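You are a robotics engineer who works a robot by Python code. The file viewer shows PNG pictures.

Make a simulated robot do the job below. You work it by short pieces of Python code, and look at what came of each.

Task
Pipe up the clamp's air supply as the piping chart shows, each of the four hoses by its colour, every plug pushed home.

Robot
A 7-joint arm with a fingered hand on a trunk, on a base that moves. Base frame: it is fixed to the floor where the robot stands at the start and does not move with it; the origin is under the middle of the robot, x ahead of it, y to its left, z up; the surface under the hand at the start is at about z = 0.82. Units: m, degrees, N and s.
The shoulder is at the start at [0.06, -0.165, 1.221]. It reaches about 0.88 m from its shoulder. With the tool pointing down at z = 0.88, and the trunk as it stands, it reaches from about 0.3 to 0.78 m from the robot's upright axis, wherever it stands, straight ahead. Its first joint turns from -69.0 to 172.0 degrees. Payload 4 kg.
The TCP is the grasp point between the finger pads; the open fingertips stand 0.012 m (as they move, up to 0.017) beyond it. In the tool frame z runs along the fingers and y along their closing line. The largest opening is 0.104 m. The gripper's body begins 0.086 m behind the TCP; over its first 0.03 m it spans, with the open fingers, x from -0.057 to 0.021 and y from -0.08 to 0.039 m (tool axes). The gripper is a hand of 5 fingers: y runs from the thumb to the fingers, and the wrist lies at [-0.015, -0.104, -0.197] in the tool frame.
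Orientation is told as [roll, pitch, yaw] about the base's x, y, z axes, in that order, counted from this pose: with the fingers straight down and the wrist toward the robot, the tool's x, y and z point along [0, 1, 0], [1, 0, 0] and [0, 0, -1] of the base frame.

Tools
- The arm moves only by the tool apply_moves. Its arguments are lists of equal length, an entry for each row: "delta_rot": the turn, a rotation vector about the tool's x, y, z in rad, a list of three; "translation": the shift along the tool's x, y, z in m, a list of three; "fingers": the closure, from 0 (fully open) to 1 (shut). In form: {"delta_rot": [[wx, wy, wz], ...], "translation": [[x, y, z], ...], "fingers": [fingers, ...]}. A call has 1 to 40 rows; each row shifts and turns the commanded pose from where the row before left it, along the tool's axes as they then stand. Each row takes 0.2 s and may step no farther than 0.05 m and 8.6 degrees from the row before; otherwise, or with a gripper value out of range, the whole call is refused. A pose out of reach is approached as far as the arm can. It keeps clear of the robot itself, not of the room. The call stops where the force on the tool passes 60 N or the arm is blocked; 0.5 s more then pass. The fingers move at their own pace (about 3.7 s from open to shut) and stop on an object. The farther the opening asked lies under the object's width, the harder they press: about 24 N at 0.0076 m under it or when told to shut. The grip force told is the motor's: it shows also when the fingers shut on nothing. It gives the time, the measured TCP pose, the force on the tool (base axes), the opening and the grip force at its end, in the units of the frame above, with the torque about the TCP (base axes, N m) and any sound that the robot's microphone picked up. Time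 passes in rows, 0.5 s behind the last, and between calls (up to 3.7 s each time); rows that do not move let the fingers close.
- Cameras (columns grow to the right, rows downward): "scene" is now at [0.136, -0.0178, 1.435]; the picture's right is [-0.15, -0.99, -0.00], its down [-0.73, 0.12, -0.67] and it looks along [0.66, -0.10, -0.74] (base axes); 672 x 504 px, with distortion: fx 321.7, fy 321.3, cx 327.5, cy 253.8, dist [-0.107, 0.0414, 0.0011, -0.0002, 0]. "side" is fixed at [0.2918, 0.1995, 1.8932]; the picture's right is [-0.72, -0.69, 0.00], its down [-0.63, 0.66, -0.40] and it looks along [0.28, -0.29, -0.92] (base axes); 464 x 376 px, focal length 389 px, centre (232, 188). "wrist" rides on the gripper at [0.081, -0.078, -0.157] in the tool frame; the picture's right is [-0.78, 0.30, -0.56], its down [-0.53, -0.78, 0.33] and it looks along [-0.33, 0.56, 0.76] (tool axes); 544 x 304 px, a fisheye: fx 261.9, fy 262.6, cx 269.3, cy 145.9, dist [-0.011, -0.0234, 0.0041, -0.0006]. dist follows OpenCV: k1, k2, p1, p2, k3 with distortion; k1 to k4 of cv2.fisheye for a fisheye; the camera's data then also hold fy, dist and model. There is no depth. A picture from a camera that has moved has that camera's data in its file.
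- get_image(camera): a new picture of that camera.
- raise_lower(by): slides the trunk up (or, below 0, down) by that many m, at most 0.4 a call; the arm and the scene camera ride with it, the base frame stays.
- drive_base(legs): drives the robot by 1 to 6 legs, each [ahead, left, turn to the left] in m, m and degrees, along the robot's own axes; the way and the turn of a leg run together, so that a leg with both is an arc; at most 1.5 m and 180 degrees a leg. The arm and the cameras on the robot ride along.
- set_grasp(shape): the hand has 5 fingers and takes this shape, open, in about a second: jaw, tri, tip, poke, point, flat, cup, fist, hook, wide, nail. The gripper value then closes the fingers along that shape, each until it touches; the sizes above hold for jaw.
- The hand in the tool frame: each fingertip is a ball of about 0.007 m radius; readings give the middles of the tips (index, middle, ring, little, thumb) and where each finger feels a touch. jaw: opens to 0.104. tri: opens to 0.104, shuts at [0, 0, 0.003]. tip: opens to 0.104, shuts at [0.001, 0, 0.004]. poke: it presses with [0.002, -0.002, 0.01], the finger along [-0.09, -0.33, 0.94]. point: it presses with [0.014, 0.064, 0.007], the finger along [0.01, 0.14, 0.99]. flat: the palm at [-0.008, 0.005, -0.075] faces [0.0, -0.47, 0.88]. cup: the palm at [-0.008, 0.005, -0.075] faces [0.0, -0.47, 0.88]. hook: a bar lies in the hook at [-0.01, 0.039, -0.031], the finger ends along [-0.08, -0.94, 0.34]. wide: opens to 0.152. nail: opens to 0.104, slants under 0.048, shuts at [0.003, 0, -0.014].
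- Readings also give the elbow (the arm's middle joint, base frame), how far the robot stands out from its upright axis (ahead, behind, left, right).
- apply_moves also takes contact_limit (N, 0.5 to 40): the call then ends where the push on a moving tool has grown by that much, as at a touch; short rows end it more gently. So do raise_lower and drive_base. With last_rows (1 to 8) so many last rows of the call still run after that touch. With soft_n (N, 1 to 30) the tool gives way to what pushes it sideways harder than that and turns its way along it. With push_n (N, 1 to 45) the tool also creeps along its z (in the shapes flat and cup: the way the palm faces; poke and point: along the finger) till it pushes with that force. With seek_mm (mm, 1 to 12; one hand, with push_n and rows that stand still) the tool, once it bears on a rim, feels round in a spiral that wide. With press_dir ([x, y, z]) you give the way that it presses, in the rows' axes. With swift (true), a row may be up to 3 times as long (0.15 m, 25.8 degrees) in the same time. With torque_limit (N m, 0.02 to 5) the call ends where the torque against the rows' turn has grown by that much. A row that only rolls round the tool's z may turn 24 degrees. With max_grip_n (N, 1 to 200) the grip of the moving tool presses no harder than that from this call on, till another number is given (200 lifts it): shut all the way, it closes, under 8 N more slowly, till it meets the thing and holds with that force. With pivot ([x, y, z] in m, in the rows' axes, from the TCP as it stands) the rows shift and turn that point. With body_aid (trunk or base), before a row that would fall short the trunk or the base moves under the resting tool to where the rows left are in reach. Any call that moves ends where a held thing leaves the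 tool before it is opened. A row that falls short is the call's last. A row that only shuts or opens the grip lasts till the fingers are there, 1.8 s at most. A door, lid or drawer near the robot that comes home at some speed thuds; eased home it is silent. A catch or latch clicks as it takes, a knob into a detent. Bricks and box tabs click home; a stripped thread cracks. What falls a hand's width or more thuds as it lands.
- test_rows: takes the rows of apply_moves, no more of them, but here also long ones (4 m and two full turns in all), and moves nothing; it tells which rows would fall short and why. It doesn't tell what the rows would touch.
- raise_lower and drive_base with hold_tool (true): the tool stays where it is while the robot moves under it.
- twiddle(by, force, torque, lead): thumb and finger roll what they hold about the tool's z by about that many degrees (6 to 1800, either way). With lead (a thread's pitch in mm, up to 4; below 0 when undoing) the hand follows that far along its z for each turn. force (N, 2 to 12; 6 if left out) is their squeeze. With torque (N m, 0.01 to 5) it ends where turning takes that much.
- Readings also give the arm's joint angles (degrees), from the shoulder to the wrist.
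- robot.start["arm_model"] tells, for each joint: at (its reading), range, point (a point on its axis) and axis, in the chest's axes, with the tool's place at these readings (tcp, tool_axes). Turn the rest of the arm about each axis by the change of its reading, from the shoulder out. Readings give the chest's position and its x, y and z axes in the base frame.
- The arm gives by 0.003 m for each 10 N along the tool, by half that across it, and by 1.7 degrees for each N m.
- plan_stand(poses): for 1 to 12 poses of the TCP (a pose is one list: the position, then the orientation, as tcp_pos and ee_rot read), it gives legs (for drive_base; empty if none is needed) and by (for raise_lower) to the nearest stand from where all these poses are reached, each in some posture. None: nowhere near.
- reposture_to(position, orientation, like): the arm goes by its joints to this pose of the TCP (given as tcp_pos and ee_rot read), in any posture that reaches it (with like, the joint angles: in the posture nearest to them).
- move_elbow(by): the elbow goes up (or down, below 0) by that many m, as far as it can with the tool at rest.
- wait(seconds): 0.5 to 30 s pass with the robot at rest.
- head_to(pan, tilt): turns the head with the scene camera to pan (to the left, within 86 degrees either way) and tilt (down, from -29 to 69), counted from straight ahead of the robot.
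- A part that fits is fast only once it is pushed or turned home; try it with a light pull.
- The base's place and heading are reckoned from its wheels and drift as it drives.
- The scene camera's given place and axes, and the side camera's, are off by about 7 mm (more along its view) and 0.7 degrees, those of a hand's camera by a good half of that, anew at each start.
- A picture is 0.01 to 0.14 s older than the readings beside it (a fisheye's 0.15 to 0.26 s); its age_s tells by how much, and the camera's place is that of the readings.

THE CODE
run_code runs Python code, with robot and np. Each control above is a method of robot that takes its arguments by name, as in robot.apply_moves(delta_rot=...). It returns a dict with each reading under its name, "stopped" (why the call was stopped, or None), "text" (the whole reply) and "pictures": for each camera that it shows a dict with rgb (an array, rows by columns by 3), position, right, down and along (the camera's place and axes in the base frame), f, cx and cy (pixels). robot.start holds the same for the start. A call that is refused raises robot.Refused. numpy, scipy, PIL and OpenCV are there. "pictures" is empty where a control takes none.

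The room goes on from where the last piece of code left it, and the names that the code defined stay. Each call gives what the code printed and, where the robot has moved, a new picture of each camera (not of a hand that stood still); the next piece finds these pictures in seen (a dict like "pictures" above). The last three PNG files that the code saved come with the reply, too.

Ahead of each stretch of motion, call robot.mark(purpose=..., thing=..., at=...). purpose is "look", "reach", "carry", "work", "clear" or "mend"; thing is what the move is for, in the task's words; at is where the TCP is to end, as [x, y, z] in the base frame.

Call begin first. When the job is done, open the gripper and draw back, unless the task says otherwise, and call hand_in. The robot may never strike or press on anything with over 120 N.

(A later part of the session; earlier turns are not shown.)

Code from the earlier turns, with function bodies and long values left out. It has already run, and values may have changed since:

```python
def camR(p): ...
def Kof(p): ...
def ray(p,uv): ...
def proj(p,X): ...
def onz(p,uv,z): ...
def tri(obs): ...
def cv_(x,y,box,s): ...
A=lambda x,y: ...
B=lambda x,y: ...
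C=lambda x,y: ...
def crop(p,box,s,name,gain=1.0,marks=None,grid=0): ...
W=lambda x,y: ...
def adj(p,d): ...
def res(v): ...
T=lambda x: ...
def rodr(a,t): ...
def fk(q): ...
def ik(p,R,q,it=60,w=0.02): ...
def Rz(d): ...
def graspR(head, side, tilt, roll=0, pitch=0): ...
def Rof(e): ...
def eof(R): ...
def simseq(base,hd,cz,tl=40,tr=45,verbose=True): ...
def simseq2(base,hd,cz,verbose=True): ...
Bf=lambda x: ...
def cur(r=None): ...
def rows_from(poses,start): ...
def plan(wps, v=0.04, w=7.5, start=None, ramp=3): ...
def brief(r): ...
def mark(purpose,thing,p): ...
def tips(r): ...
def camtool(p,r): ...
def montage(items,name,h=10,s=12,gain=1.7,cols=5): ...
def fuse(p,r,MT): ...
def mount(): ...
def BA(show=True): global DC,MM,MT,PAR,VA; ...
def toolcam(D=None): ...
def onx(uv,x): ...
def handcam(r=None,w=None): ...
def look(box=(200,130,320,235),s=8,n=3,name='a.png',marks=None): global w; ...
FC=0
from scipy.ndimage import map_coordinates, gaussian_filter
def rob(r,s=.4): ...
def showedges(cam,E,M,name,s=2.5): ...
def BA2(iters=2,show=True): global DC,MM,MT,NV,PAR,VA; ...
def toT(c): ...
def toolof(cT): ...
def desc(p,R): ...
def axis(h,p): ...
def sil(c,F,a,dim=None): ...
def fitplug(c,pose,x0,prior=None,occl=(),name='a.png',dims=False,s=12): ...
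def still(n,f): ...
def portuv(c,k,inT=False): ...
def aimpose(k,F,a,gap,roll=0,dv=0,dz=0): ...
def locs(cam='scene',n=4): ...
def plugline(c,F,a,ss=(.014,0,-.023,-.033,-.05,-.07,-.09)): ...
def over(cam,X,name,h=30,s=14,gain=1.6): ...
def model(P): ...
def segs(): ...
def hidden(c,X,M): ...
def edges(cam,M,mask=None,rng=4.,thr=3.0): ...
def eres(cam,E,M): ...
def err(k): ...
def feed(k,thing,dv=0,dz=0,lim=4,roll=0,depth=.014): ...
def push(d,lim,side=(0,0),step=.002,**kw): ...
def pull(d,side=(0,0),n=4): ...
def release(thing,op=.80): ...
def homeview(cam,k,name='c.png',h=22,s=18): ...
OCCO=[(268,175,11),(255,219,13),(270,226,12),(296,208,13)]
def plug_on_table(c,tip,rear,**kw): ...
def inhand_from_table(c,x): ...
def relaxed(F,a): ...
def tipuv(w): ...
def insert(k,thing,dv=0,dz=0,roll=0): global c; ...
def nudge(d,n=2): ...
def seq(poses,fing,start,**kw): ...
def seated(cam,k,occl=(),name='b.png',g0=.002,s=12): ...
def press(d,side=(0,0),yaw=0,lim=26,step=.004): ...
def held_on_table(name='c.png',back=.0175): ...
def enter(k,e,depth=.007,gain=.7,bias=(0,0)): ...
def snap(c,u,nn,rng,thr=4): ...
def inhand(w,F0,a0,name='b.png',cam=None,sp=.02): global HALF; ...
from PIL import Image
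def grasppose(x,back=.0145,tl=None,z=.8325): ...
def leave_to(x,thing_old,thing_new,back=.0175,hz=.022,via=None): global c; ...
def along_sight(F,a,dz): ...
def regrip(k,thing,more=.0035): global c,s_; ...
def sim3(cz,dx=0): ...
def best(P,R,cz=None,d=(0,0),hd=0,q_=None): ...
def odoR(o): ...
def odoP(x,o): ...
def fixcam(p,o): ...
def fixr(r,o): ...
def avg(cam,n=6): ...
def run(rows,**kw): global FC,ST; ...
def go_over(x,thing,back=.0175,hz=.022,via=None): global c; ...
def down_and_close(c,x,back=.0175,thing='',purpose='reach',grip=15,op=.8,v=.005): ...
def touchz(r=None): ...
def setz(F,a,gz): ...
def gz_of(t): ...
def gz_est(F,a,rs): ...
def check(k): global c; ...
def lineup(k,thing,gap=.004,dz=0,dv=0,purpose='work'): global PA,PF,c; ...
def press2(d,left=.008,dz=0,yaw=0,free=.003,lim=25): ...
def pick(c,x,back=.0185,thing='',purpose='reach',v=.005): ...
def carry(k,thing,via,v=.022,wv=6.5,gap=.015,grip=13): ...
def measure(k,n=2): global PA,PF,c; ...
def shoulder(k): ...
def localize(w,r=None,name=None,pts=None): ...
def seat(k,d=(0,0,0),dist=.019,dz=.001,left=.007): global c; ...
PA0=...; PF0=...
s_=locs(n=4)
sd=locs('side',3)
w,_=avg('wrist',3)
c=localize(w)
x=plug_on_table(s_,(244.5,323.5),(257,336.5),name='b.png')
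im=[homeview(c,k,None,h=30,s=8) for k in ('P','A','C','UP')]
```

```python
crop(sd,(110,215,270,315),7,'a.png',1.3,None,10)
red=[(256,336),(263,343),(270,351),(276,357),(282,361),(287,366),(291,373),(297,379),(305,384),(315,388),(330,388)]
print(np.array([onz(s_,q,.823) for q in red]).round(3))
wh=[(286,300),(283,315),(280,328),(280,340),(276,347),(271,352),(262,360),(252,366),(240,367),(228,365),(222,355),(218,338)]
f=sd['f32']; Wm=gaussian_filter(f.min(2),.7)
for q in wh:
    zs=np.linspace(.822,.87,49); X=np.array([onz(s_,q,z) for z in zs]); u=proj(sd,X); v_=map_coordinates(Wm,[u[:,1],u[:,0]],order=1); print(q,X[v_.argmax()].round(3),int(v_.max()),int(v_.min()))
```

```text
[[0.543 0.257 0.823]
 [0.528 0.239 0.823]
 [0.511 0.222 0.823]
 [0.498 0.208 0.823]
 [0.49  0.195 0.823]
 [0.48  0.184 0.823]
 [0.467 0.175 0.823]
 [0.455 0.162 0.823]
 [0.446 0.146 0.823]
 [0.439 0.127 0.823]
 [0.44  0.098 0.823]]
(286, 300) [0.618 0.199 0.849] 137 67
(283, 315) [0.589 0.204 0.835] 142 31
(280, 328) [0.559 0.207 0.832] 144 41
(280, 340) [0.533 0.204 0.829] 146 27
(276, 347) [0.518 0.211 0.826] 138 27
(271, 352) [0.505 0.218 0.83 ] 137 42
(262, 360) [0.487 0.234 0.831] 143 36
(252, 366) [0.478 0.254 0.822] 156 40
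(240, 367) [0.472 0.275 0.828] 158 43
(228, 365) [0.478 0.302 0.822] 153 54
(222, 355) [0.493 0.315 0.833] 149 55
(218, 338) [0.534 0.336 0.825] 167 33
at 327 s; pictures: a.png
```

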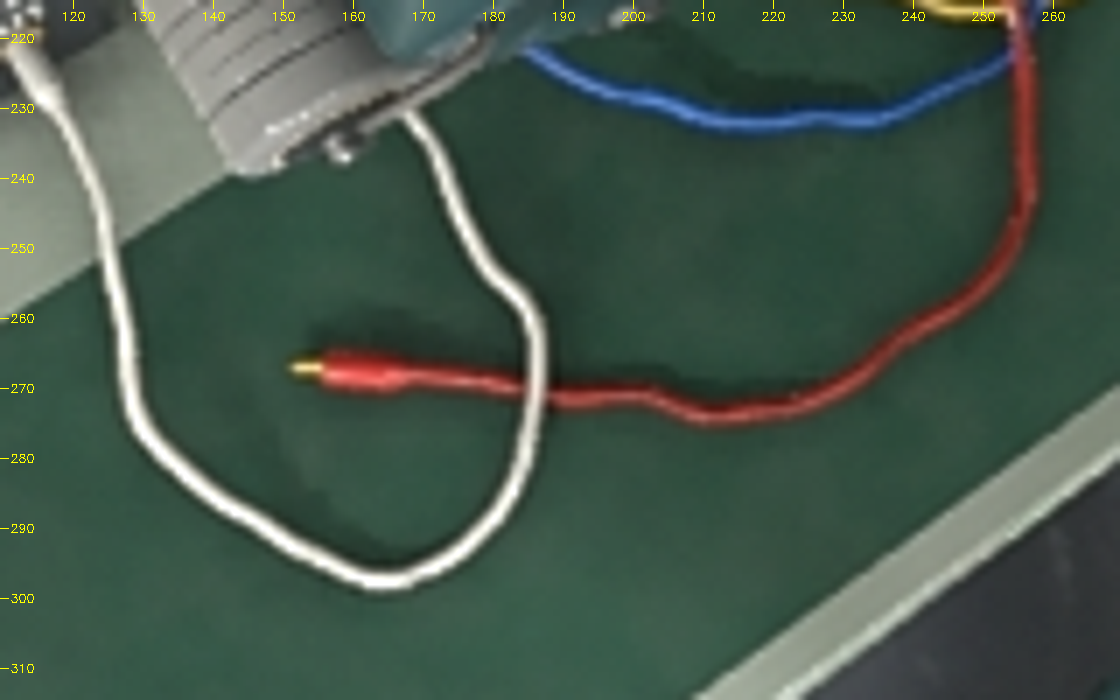

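```python
hd=55; G=np.array([.4885,.194]); x=np.r_[G+.0185*axis(hd,0)[:2],hd]
p,R=toolof(c); pg,Rg=grasppose(x,.0185)
rows,poses=plan([(pg+[0,0,.036],Rg,.82),(pg+[0,0,.02],Rg,.82)],v=.03,w=7.5,start=(p,R),ramp=3); rows['fingers']=[.82]*len(poses)
t=robot.test_rows(**rows)['text']; print(len(poses),t.split('\n')[0])
print(best((.415,.195,.833),graspR(92,1,4,1)))
if t.startswith('every row'):
    mark('mend','red hose',pg); run(rows); look((150,110,350,280),5); c=localize(w)
    crop(w,(150,110,400,300),4,'a.png',1.5,proj(c,np.array([onz(s_,q,.823) for q in red])),10)
```

```text
10 every row is in reach
(0.013, array([  85.,    7., -128.,  128., -146.,   91.,  -34.]), 16)
stopped: None | T [0.4864 0.1923 0.8535] head 55.2 pitch 3.7 roll 0.8 F [ 0.9 -0.2  0.2]
  clock: 329.9 | wrist_torque: [0.0, 0.01, 0.0] | grip_width: 0.0203 | gripper_force: 0.2 | fingertips: [[0.0, 0.0172, 0.0045], [-0.0091, -0.0032, -0.0467], [-0.0248, -0.0067, -0.0552], [-0.0359, -0.0084, -0.0616], [-0.0002, -0.0177, 0.0032]] | joint angles: [88.6, 5.5, -120.9, 113.7, -121.0, 95.5, -18.0] | elbow: [0.5085, -0.1166, 1.203] | joints allow a turn about the tool's z of: [230.0, -70.0] | chest position: [0.1126, 0.062, 1.2207]
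seen pose [0.487  0.1914 0.8559] head 54.8 pitch 3.7 roll 0.7 edges 175 inl 148 n [ 1.3 -0.9 -1.4 -1.5  3.5  5.3]
at 330 s; pictures: scene, wrist, side, a.png
```

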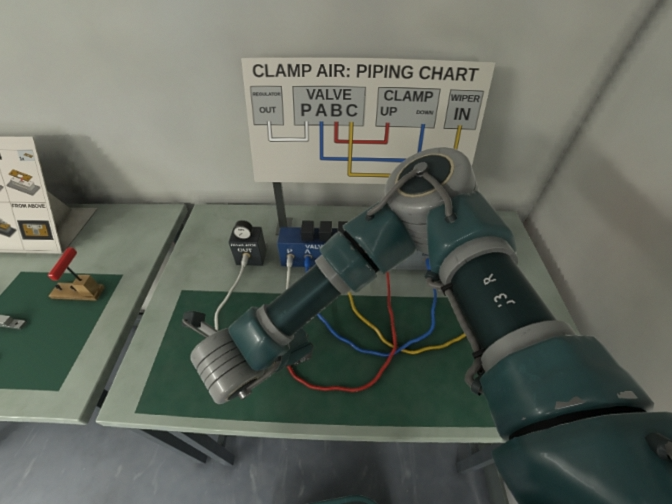

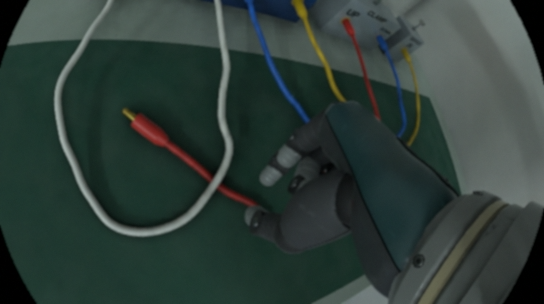

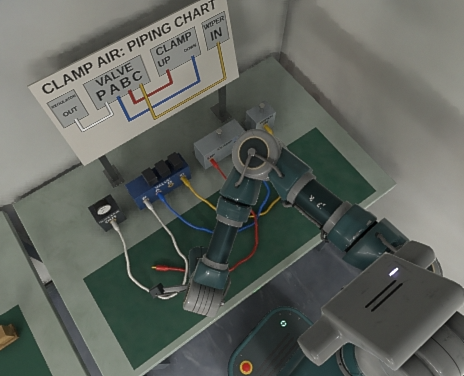

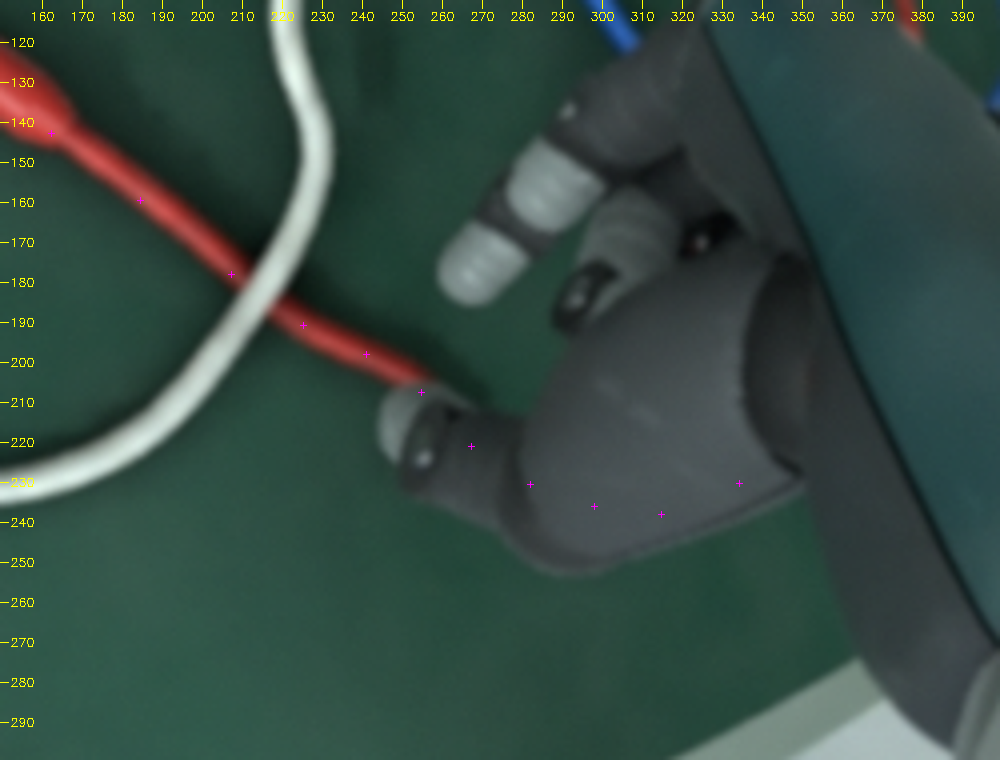

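```python
def pick(c,x,back=.0185,thing='',purpose='reach',v=.005,op=.825,press_n=4.8):
    pg,Rg=grasppose(x,back); st=toolof(c); mark(purpose,thing,pg)
    rows,_=plan([(pg+[0,0,.012],Rg,FC),(pg+[0,0,.0012],Rg,op)],v=v,w=3,start=st,ramp=1)
    dn=(Rg.T@[0,0,-.0012])
    for i in range(4): rows['translation'].append(dn.tolist()); rows['delta_rot'].append([0,0,0]); rows['fingers'].append(op)
    r=run(rows,contact_limit=5)
    if r['tcp_pos'][2]>.8352: print('STOPPED HIGH, not closing'); return False
    k=np.clip((press_n-r['contact_force'][2])/2.3,0,2)/1.2
    run(dict(delta_rot=[[0,0,0]]*3,translation=[(k*dn).tolist(),[0,0,0],[0,0,0]],fingers=[op,op,1.]),max_grip_n=5); return True
if pick(c,x,thing='red hose',purpose='mend',press_n=3.5):
    look((190,140,320,250),7,n=1); c=localize(w)
```

```text
stopped: stopped in row 7: the force on the tool changed by as much as was asked; the commanded pose now lies on the row's line, as far along as the tool got | T [0.4914 0.1939 0.833 ] head 55.0 pitch 4.2 roll 1.2 F [-0.6 -0.7  2.1]
  clock: 331.9 | wrist_torque: [-0.02, 0.01, -0.01] | grip_width: 0.0202 | gripper_force: 0.1 | fingertips: [[-0.0005, 0.0156, 0.0044], [-0.0091, -0.0032, -0.0467], [-0.0248, -0.0067, -0.0552], [-0.0359, -0.0084, -0.0616], [-0.0002, -0.0182, 0.0029]] | touch: [[0.003, 0.018, 0.0114], -, -, -, -] | joint angles: [86.5, 5.1, -122.6, 111.3, -123.4, 93.6, -17.9] | elbow: [0.508, -0.1143, 1.186] | joints allow a turn about the tool's z of: [240.0, -60.0] | chest position: [0.1122, 0.0619, 1.2206] | stopped in row 7: the force on the tool changed by as much as was asked; the commanded pose now lies on the row's line, as far along as the tool got
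stopped: None | T [0.4902 0.1928 0.832 ] head 55.0 pitch 4.0 roll 1.6 F [-0.7  0.4  6. ]
  clock: 333.7 | mean force: [0.68, -0.56, 3.09] | wrist_torque: [0.0, 0.02, 0.03] | grip_width: 0.0 | gripper_force: 3.9 | fingertips: [[0.0018, 0.0075, 0.0049], [-0.0091, -0.0032, -0.0467], [-0.0248, -0.0067, -0.0552], [-0.0359, -0.0084, -0.0616], [-0.0001, -0.0072, 0.0039]] | joint angles: [86.6, 5.2, -122.4, 111.3, -123.1, 93.3, -18.3] | elbow: [0.5078, -0.1159, 1.1896] | joints allow a turn about the tool's z of: [240.0, -60.0] | chest position: [0.1121, 0.0619, 1.2207]
seen pose [0.4909 0.1933 0.8323] head 55.1 pitch 3.9 roll 1.5 edges 155 inl 138 n [-0.2 -0.4  0.1  1.1  1.3 -0.5]
at 334 s; pictures: scene, wrist, side, a.png
```

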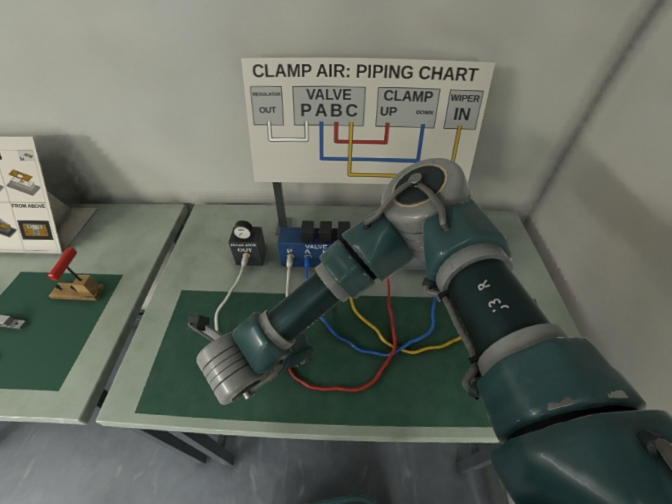

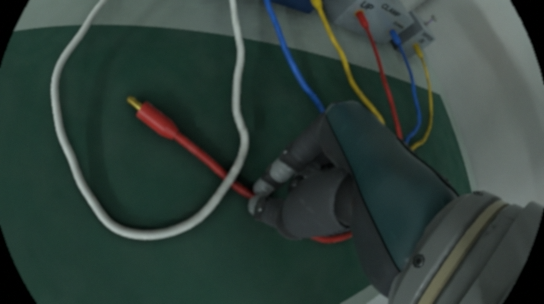

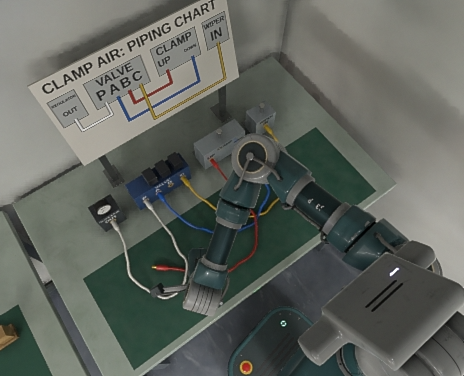

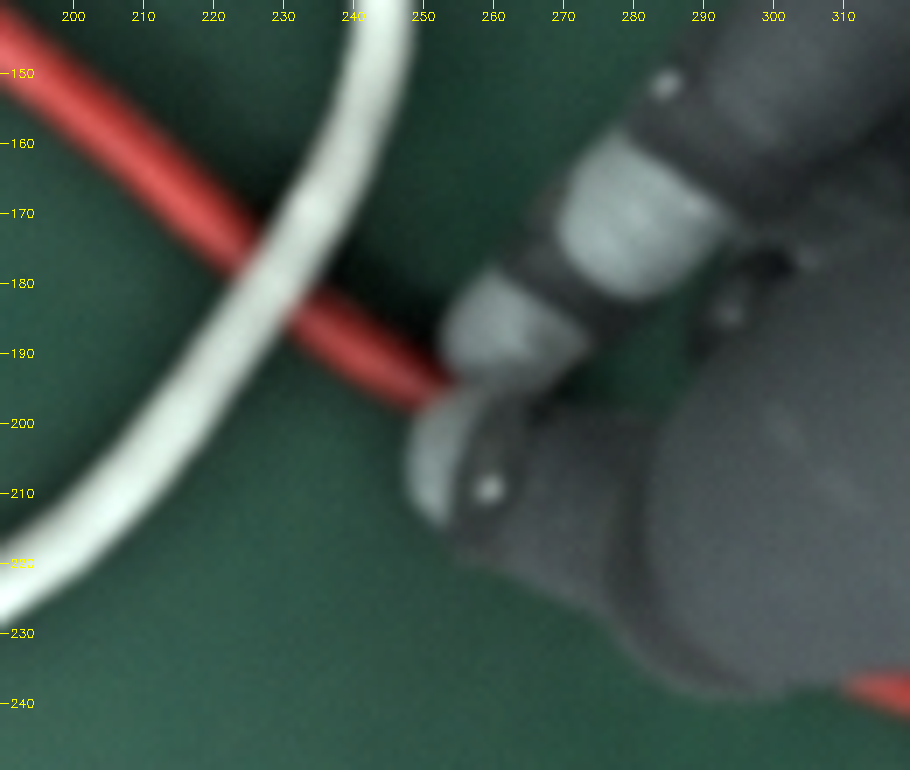

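```python
p,R=toolof(c); z=p[2]+.0004
rows,poses=plan([(np.array([.452,.178,z]),graspR(68,1,4,1.2),1.),(np.array([.413,.19,z]),graspR(92,1,4,1.2),1.)],v=.009,w=4,start=(p,R),ramp=2)
t=robot.test_rows(**rows)['text']; print(len(poses),t.split('\n')[0])
mark('mend','red hose',[.413,.19,z]); run(rows,push_n=2)
w,_=avg('wrist',1); c=localize(w)
```

```text
12 every row is in reach
stopped: None | T [0.4132 0.1908 0.8333] head 91.7 pitch 4.2 roll 1.3 F [ 0.6 -1.  -0.1]
  clock: 336.6 | wrist_torque: [0.0, 0.03, 0.01] | grip_width: 0.0 | gripper_force: 4.8 | fingertips: [[0.0018, 0.0075, 0.0049], [-0.0077, -0.0028, -0.0567], [-0.0258, -0.0052, -0.0633], [-0.0373, -0.0058, -0.0685], [0.0, -0.0065, 0.0033]] | joint angles: [90.5, 2.7, -133.1, 129.1, -143.4, 86.4, -27.3] | elbow: [0.5089, -0.1002, 1.211] | joints allow a turn about the tool's z of: [270.0, -30.0] | chest position: [0.1121, 0.0623, 1.2213]
seen pose [0.4128 0.1895 0.8329] head 91.4 pitch 4.3 roll 1.2 edges 219 inl 165 n [ 0.9  0.5  0.7 -2.6  2.   4.7]
at 337 s; pictures: scene, wrist, side
```

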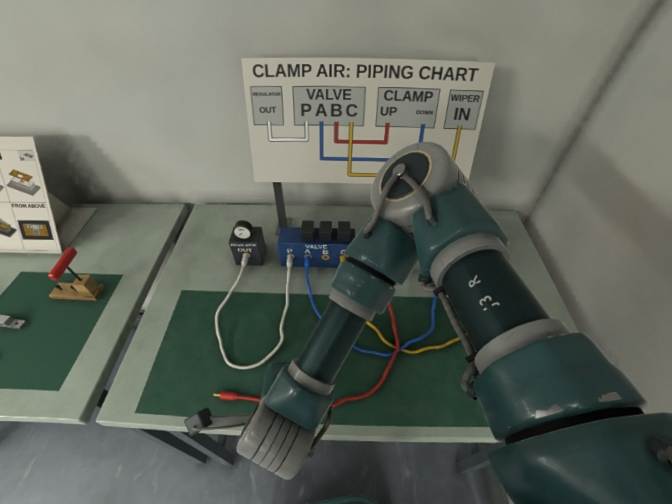

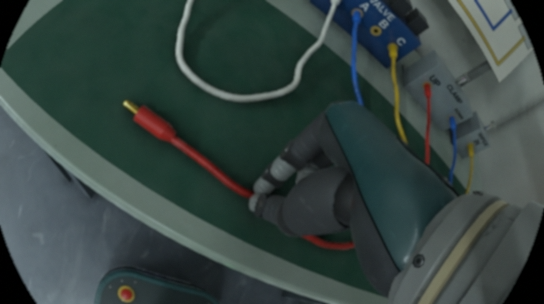

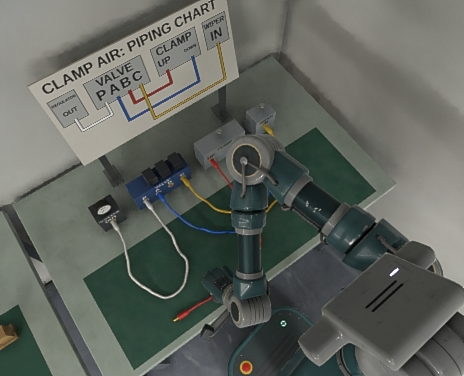

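```python
x=plug_on_table(c,(124,102),(172,137),name='b.png')
p,R=toolof(c); pg,Rg=grasppose(x,.0185)
rows,poses=plan([(p+[0,.002,.016],R,.8),(pg+[0,0,.022],Rg,.8)],v=.018,w=5,start=(p,R),ramp=3); rows['fingers']=[.8]*len(poses)
for k_,v_ in still(1,.9).items(): rows[k_]=v_+rows[k_]
t=robot.test_rows(**rows)['text']; print(len(poses),t.split('\n')[0])
mark('mend','red hose, second plug',pg); run(rows); look((170,130,330,260),6); c=localize(w)
```

```text
plug front u,v,head [ 0.417   0.301  87.2752]
8 every row is in reach
stopped: None | T [0.4182 0.282  0.8544] head 87.6 pitch 4.0 roll 1.1 F [ 0.2 -0.1  0. ]
  clock: 339.4 | wrist_torque: [-0.01, -0.02, -0.03] | grip_width: 0.0226 | gripper_force: 0.1 | fingertips: [[0.0005, 0.0171, 0.0035], [-0.0082, -0.0043, -0.0472], [-0.025, -0.008, -0.0551], [-0.0357, -0.007, -0.0619], [0.0005, -0.0175, 0.0029]] | joint angles: [81.8, -2.7, -116.0, 115.3, -136.0, 95.7, -39.6] | elbow: [0.5031, -0.0676, 1.1642] | joints allow a turn about the tool's z of: [290.0, -140.0] | chest position: [0.1108, 0.0629, 1.2221]
seen pose [0.417  0.2827 0.8548] head 87.9 pitch 3.9 roll 1.1 edges 291 inl 229 n [-0.8  0.8 -0.8  1.7 -0.4 -4.3]
at 339 s; pictures: scene, wrist, side, b.png, a.png
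```

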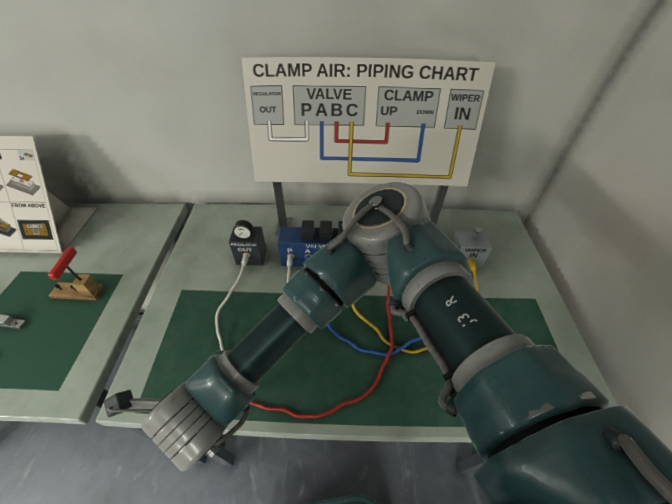

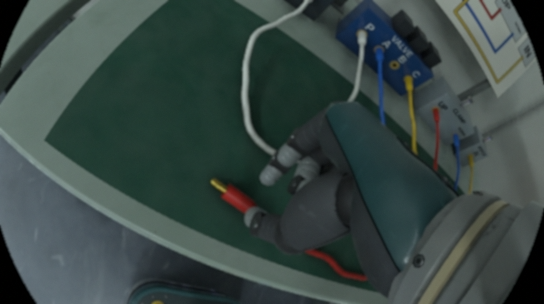

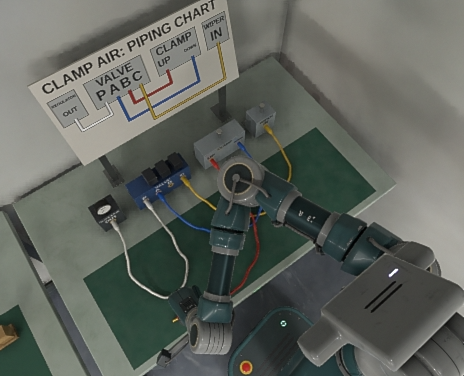

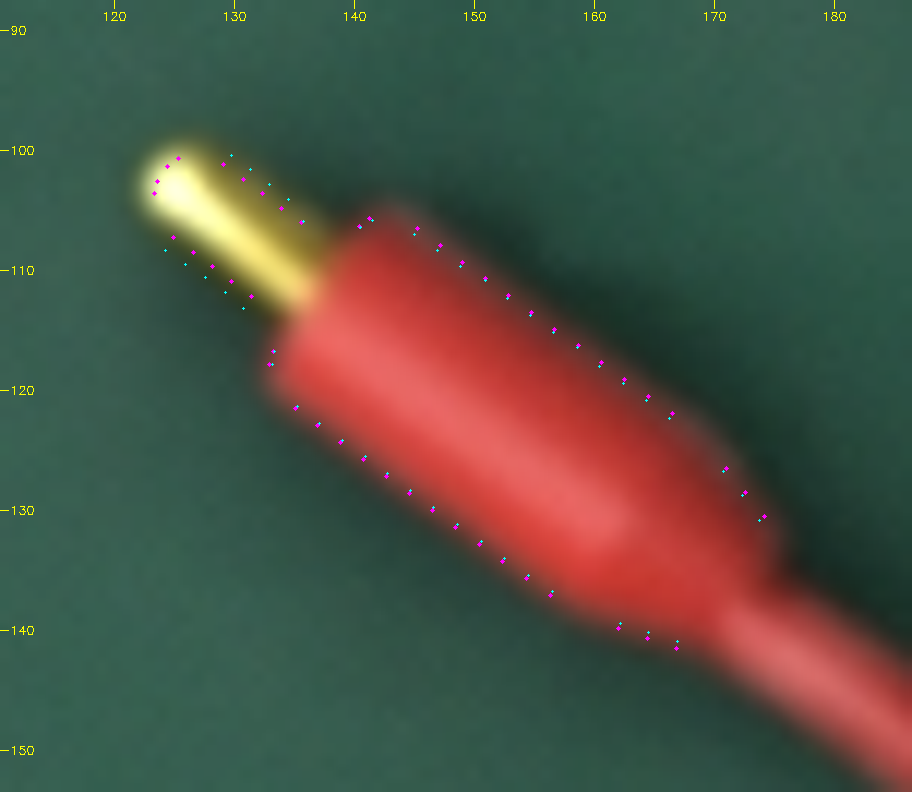

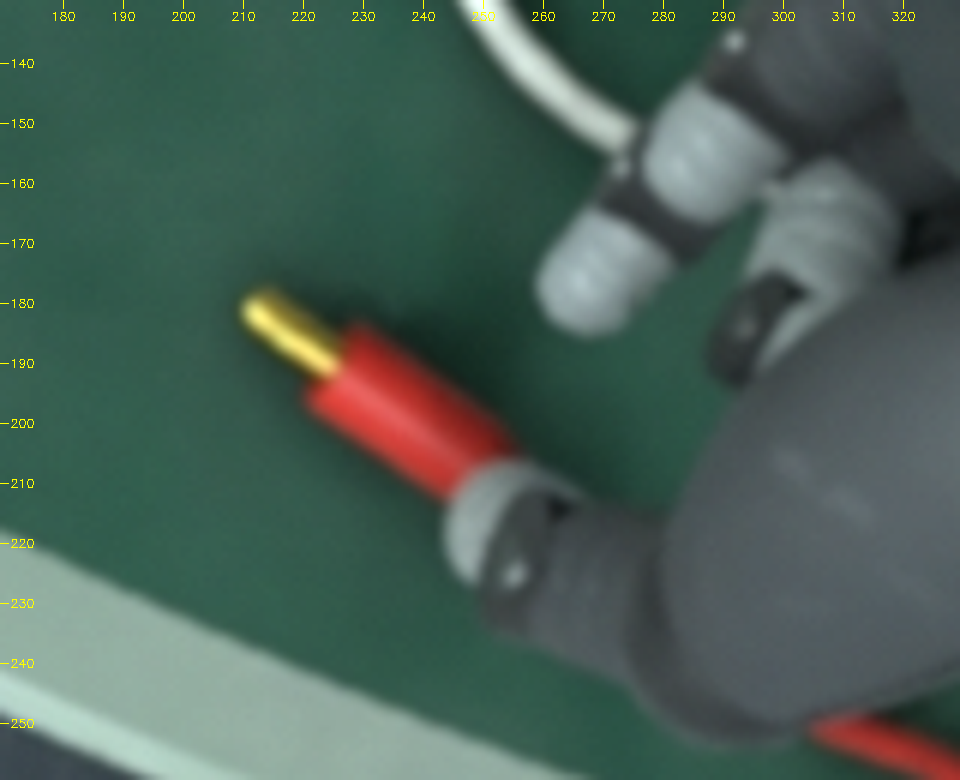

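```python
RL=.5
x=plug_on_table(c,(209.5,179.5),(255,211),occl=OCCO,name='b.png')
if pick(c,x,thing='red hose, second plug',purpose='mend',op=.835,press_n=6):
    look((190,140,320,250),7,n=1); c=localize(w); PF0,PA0=held_on_table(back=.0185)
    p,R=toolof(c); mark('carry','red hose plug to valve B',T(MM['B'])+[-.048,-.002,.005])
    seq([(p+[0,0,.004],R),(p+[0,0,.008],R)],[1.,1.],(p,R)); print('touch z',touchz())
```

```text
plug front u,v,head [ 0.4158  0.3068 81.0514]
stopped: stopped in row 9: the force on the tool changed by as much as was asked; the commanded pose now lies on the row's line, as far along as the tool got | T [0.415  0.2887 0.8323] head 80.9 pitch 3.9 roll 0.5 F [0.2 0.  1.1]
  clock: 341.8 | wrist_torque: [-0.02, 0.02, 0.0] | grip_width: 0.0163 | gripper_force: 2.2 | fingertips: [[0.0015, 0.0137, 0.0032], [-0.0083, -0.0038, -0.0526], [-0.0245, -0.0057, -0.0607], [-0.0374, -0.0061, -0.0667], [0.0002, -0.013, 0.002]] | touch: [[0.0013, 0.007, 0.0049], -, -, -, [0.0004, -0.0064, 0.0042]] | joint angles: [69.2, -1.9, -110.7, 110.1, -143.9, 104.8, -42.0] | elbow: [0.4818, -0.0695, 1.0956] | joints allow a turn about the tool's z of: [280.0, -150.0] | chest position: [0.1122, 0.0634, 1.222] | stopped in row 9: the force on the tool changed by as much as was asked; the commanded pose now lies on the row's line, as far along as the tool got
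stopped: None | T [0.4148 0.2889 0.8326] head 80.7 pitch 4.1 roll 0.4 F [ 1.  -0.5  3.7]
  clock: 343.2 | mean force: [0.64, -0.83, 4.52] | wrist_torque: [0.04, -0.05, -0.01] | grip_width: 0.014 | gripper_force: 5.3 | fingertips: [[0.0006, 0.0122, 0.0027], [-0.0091, -0.004, -0.0544], [-0.0245, -0.0071, -0.0608], [-0.0362, -0.0071, -0.0677], [0.0, -0.0117, 0.0015]] | touch: [[0.002, 0.0096, 0.0071], -, -, -, [0.0013, -0.0071, 0.0068]] | joint angles: [67.6, -1.6, -109.8, 109.9, -145.6, 105.7, -43.2] | elbow: [0.4812, -0.0719, 1.0892] | joints allow a turn about the tool's z of: [280.0, -150.0] | chest position: [0.1126, 0.0627, 1.2228]
seen pose [0.4136 0.2886 0.8313] head 80.8 pitch 4.1 roll 0.4 edges 251 inl 186 n [ 0.1  1.   0.3 -0.1  0.3 -0.9]
plug front u,v,head [ 0.4156  0.3061 80.3918]
in hand: front [ 0.0172 -0.0008  0.0055] axis [0.9975 0.0072 0.071 ] at x=0 [ 0.     -0.001   0.0043]
stopped: None | T [0.4138 0.2895 0.8373] head 80.9 pitch 3.8 roll 0.5 F [-0.9 -0.3 -0.1]
  clock: 343.9 | wrist_torque: [-0.01, 0.0, 0.0] | grip_width: 0.0128 | gripper_force: 5.6 | fingertips: [[0.0006, 0.0122, 0.0027], [-0.009, -0.0033, -0.0571], [-0.0251, -0.0046, -0.0639], [-0.0365, -0.0057, -0.07], [-0.0001, -0.0114, 0.0032]] | touch: [[0.0013, 0.0072, 0.0039], -, -, -, [-0.0006, -0.006, 0.0048]] | joint angles: [68.3, -1.5, -109.1, 110.5, -144.7, 106.2, -43.4] | elbow: [0.4846, -0.0739, 1.0912] | joints allow a turn about the tool's z of: [280.0, -150.0] | chest position: [0.1127, 0.063, 1.2228]
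touch z 0.00435
at 344 s; pictures: scene, wrist, side, b.png, a.png, c.png
```

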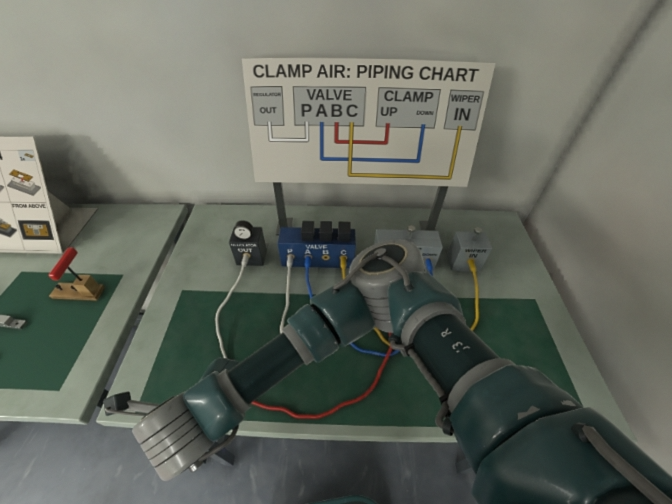

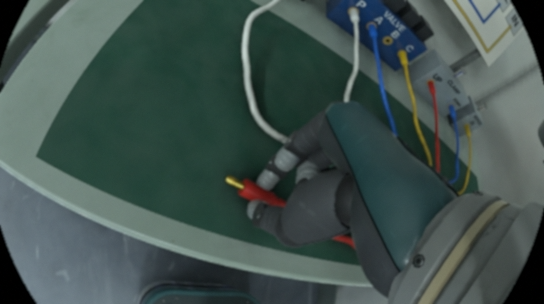

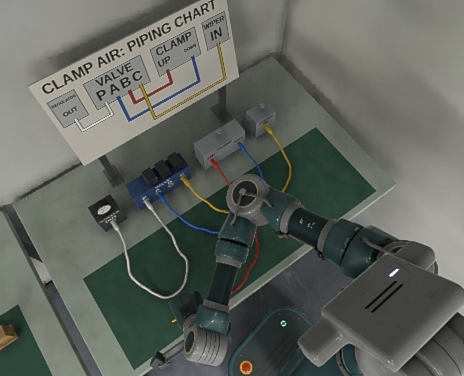

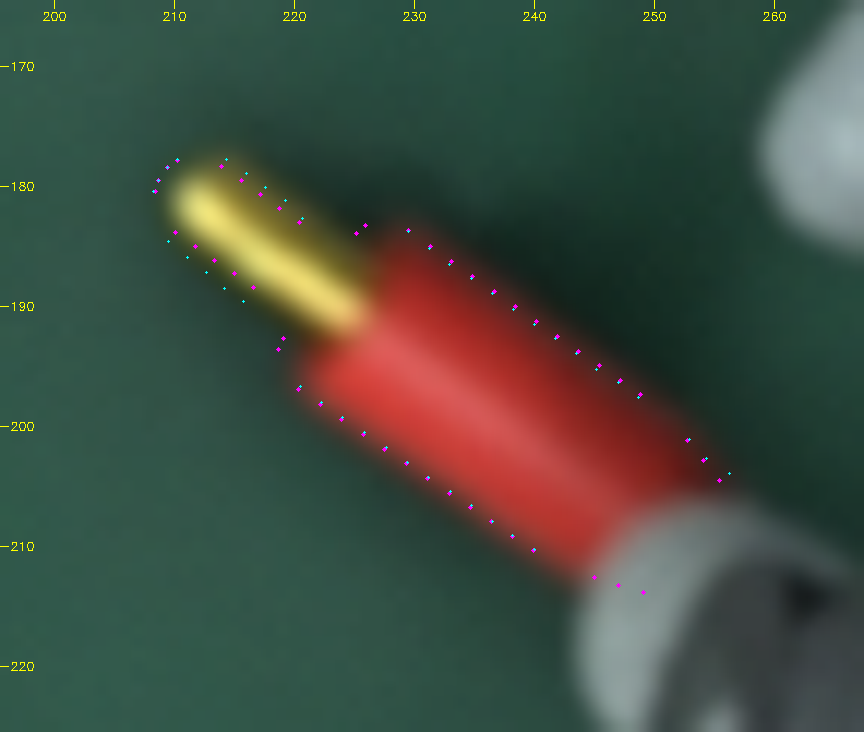

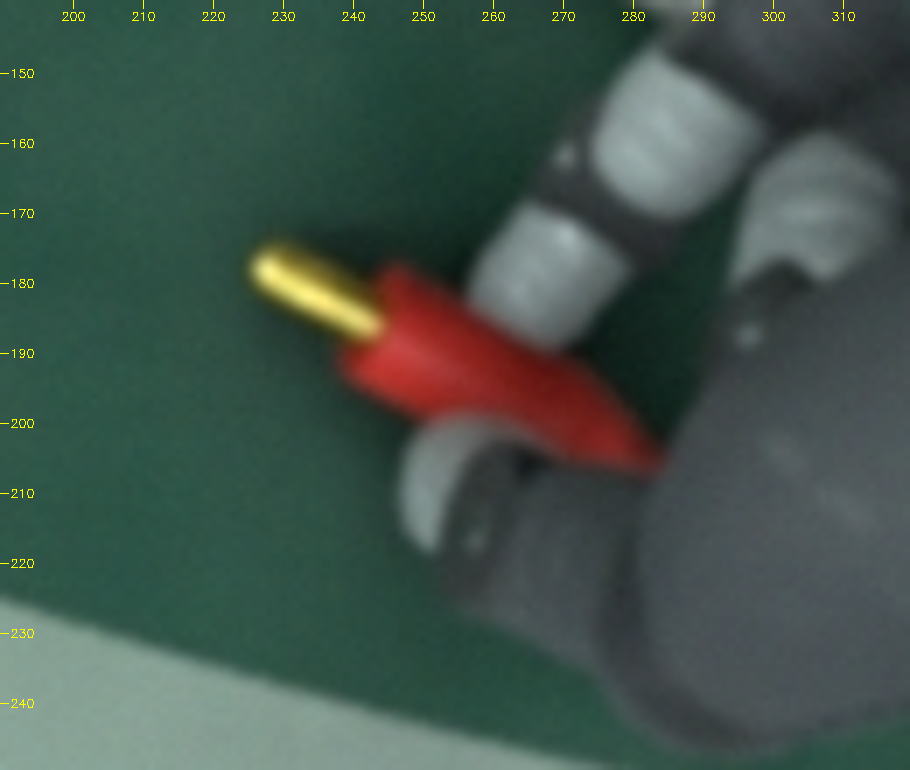

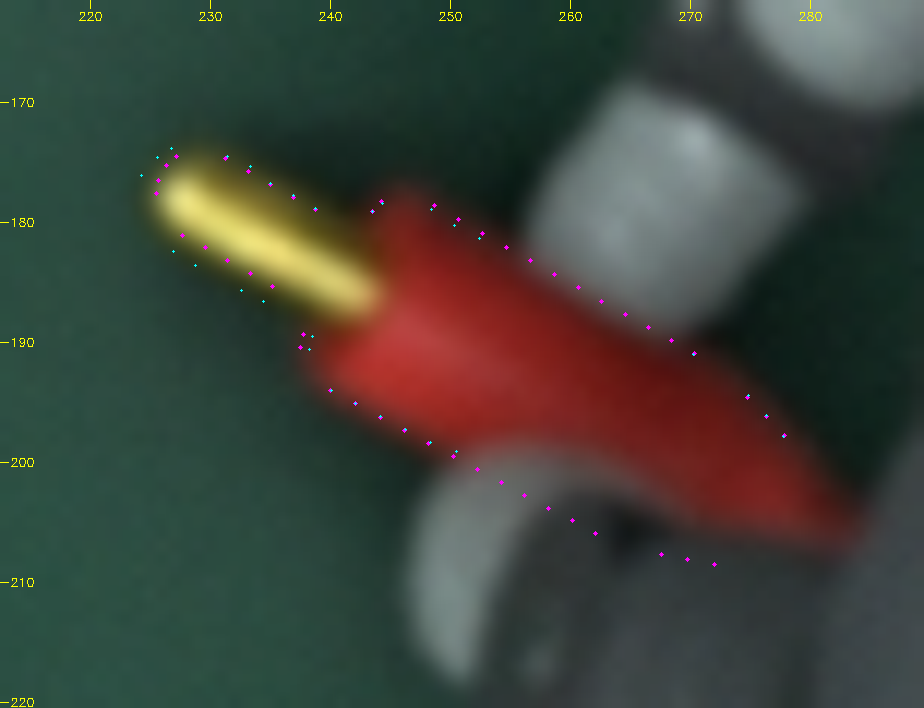

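```python
run(still(1,1.),max_grip_n=14); print('touch z',touchz())
PF,PA=PF0.copy(),PA0.copy()
if touchz()<.0047:
    st=(p+[0,0,.0065],R); p1,Rg=aimpose('B',PF,PA,.016,roll=8)
    rows,poses=plan([(st[0]+[.008,-.003,.014],R,1.),(np.array([.485,.25,.860]),graspR(60,1,4,4),1.),(np.array([.555,.172,.863]),graspR(32,1,4,7),1.),(np.array([.622,.124,.866]),graspR(10,1,4,8),1.),(p1,Rg,1.)],v=.022,w=6.5,start=st,ramp=3)
    t=robot.test_rows(**rows)['text']; print(len(poses),t.split('\n')[0],p1,desc(p1,Rg))
    if t.startswith('every row'):
        mark('carry','red hose plug to valve B',p1); r=run(rows)
        if not r['stopped']: e=measure('B',n=1)
```

```text
stopped: None | T [0.4136 0.2897 0.8371] head 80.9 pitch 4.0 roll 0.5 F [-0.6 -0.3  0.3]
  clock: 344.6 | mean force: [0.01, -0.23, -0.01] | wrist_torque: [0.0, -0.01, -0.02] | grip_width: 0.0123 | gripper_force: 14.4 | fingertips: [[0.0029, 0.0111, 0.0029], [-0.0092, -0.0029, -0.058], [-0.0248, -0.0042, -0.0654], [-0.0366, -0.0059, -0.0706], [-0.0007, -0.0112, 0.0018]] | touch: [[0.0024, 0.0065, 0.0035], -, -, -, [0.0005, -0.0062, 0.0042]] | joint angles: [68.2, -1.6, -109.1, 110.4, -144.7, 106.2, -43.4] | elbow: [0.4856, -0.0738, 1.0918] | joints allow a turn about the tool's z of: [280.0, -150.0] | chest position: [0.1128, 0.063, 1.2228]
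touch z 0.00385
19 every row is in reach [0.6888 0.1171 0.8632] [0.6888 0.1171 0.8632] head -0.3 pitch 4.1 roll 8.0
stopped: None | T [0.6888 0.1175 0.8637] head -0.4 pitch 4.2 roll 8.0 F [-0.1  1.1 -0.2]
  clock: 349.4 | wrist_torque: [0.02, -0.02, 0.0] | grip_width: 0.0122 | gripper_force: 13.5 | fingertips: [[0.0027, 0.0111, 0.0027], [-0.0093, -0.0024, -0.0591], [-0.0245, -0.0039, -0.0648], [-0.0368, -0.0044, -0.0701], [0.0003, -0.0111, 0.0018]] | touch: [[0.0017, 0.0075, 0.0041], -, -, -, [0.0009, -0.0067, 0.0048]] | joint angles: [81.2, 16.3, -102.3, 72.0, -108.0, 99.1, -20.0] | elbow: [0.495, -0.178, 1.1671] | joints allow a turn about the tool's z of: [210.0, -170.0] | chest position: [0.1133, 0.0631, 1.2216]
seen pose [0.6886 0.117  0.8635] head -0.3 pitch 4.2 roll 8.0 edges 158 inl 113 n [ 0.2 -0.2  0.3  0.5 -0.7  0.7]
shift mm [ 0.09 -0.77  0.13] pitch/yaw deg [-0.2  1.5] front [ 0.017  -0.0007  0.0067] axis [0.9966 0.0326 0.0751] tip [ 0.0309 -0.0002  0.0078]
gz touch 0.0053 side 0.0050 now 0.0055
tip-port mm [-16.29  -0.35  -0.76] plug head -1.6 pitch -0.4
at 349 s; pictures: scene, wrist, side, a.png, b.png
```

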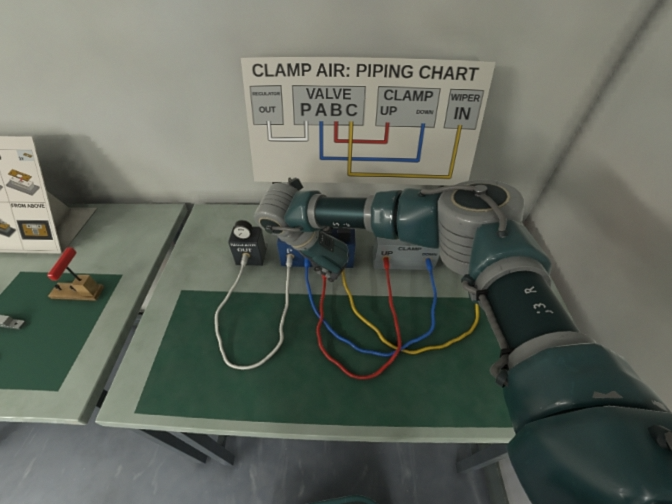

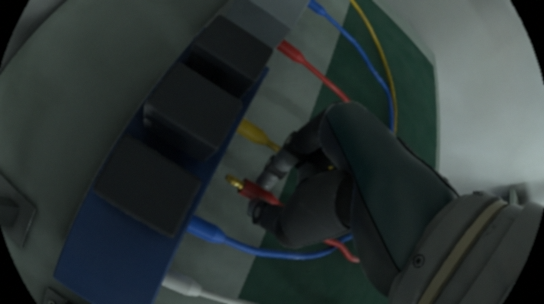

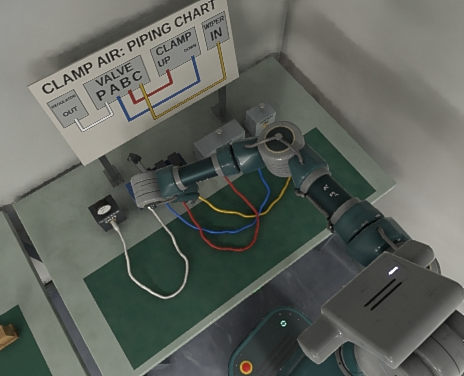

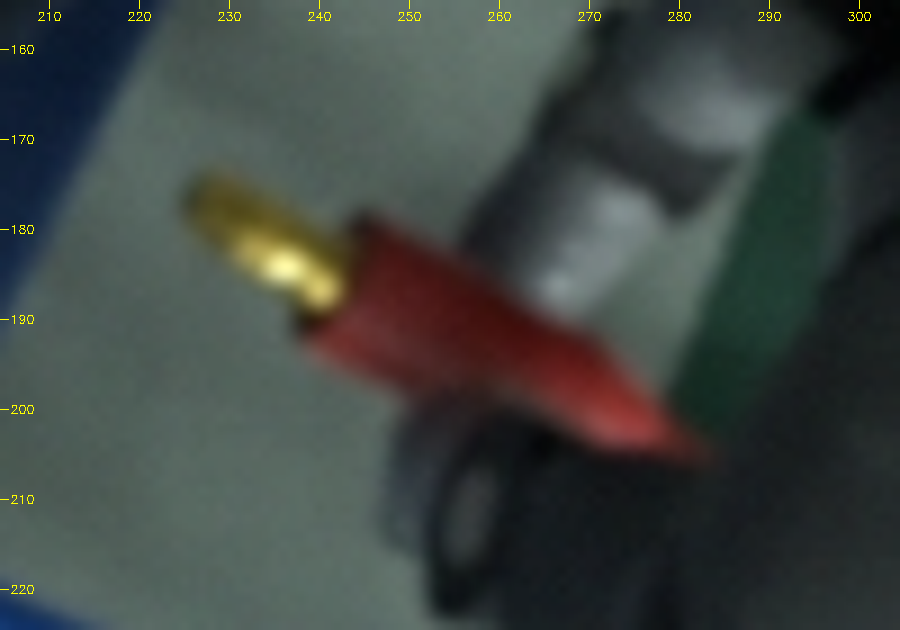

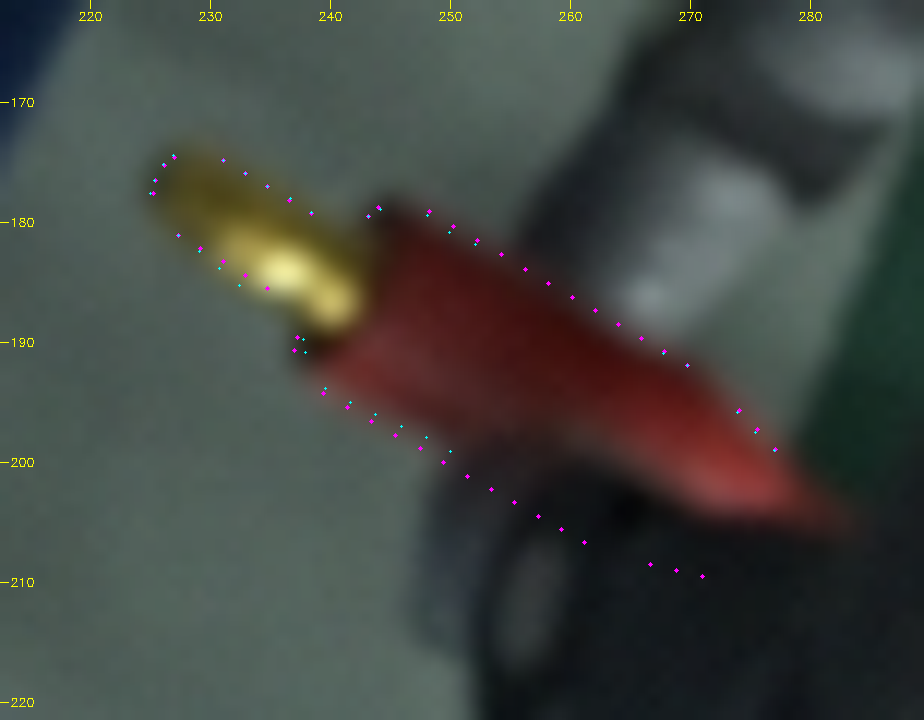

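```python
aim0=aimpose
def aimpose(k,F,a,gap,roll=8,dv=0,dz=0): return aim0(k,F,a,gap,roll,dv,dz)
PF0,PA0=PF.copy(),PA.copy()
e=lineup('B','red hose plug into valve B',.0055,.0002,.0003)
if abs(e[1])<2.2 and abs(e[2])<2.2:
    push(.012-e[0]/1000,6,side=(-.8*(e[1]/1000-.0001),-.8*(e[2]/1000-.0005)),step=.002); e=check('B')
```

```text
stopped: None | T [0.6993 0.1169 0.8641] head 0.9 pitch 4.5 roll 8.1 F [-0.8  0.6  0.2]
  clock: 350.4 | wrist_torque: [0.02, 0.02, 0.0] | grip_width: 0.0122 | gripper_force: 14.0 | fingertips: [[0.0027, 0.0111, 0.0027], [-0.0093, -0.0024, -0.0591], [-0.0245, -0.0039, -0.0648], [-0.0368, -0.0044, -0.0701], [0.0003, -0.0111, 0.0018]] | touch: [[0.0021, 0.0072, 0.0038], -, -, -, [0.0011, -0.0057, 0.0043]] | joint angles: [81.4, 15.6, -102.5, 69.9, -108.6, 98.1, -22.5] | elbow: [0.4985, -0.1737, 1.1661] | joints allow a turn about the tool's z of: [210.0, -170.0] | chest position: [0.1134, 0.0632, 1.2216]
seen pose [0.6998 0.1177 0.864 ] head 0.9 pitch 4.5 roll 8.1 edges 166 inl 121 n [-0.4  0.   0.   0.8  0.6 -0.1]
tip-port mm [-5.07  1.12 -0.09] plug head -0.3 pitch -0.0
shift mm [-0.09 -0.1   0.08] pitch/yaw deg [0.  0.2] front [ 0.0169 -0.0008  0.0066] axis [0.9965 0.0361 0.075 ] tip [ 0.0309 -0.0003  0.0077]
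tip change [-0.09  0.    0.07]
gz touch 0.0047 side 0.0060 now 0.0053
tip-port mm [-5.08  1.18  0.12] plug head -0.3 pitch -0.0
stopped: stopped in row 9: the force on the tool changed by as much as was asked; the commanded pose now lies on the row's line, as far along as the tool got | T [0.7125 0.1164 0.864 ] head 0.9 pitch 4.4 roll 8.1 F [-3.4 -0.7  0.1]
  clock: 353.2 | wrist_torque: [0.05, 0.01, -0.06] | grip_width: 0.0118 | gripper_force: 14.6 | fingertips: [[0.0027, 0.0111, 0.0027], [-0.0093, -0.0024, -0.0591], [-0.0245, -0.0039, -0.0648], [-0.0368, -0.0044, -0.0701], [0.0015, -0.0098, 0.0022]] | touch: [[0.0019, 0.0069, 0.0043], -, -, -, [0.0002, -0.0059, 0.0036]] | joint angles: [81.4, 14.5, -102.5, 66.0, -108.6, 97.3, -25.2] | elbow: [0.4975, -0.1693, 1.1656] | joints allow a turn about the tool's z of: [210.0, -170.0] | chest position: [0.1123, 0.0623, 1.222] | stopped in row 9: the force on the tool changed by as much as was asked; the commanded pose now lies on the row's line, as far along as the tool got
seen pose [0.7127 0.1168 0.8641] head 0.9 pitch 4.4 roll 8.1 edges 135 inl 100 n [-0.1  0.3 -0.5  0.9 -1.   0.7]
tip-port mm [7.78 0.26 0.19] plug head -0.4 pitch -0.1
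at 353 s; pictures: scene, wrist, side, d.png, b.png, a.png
```

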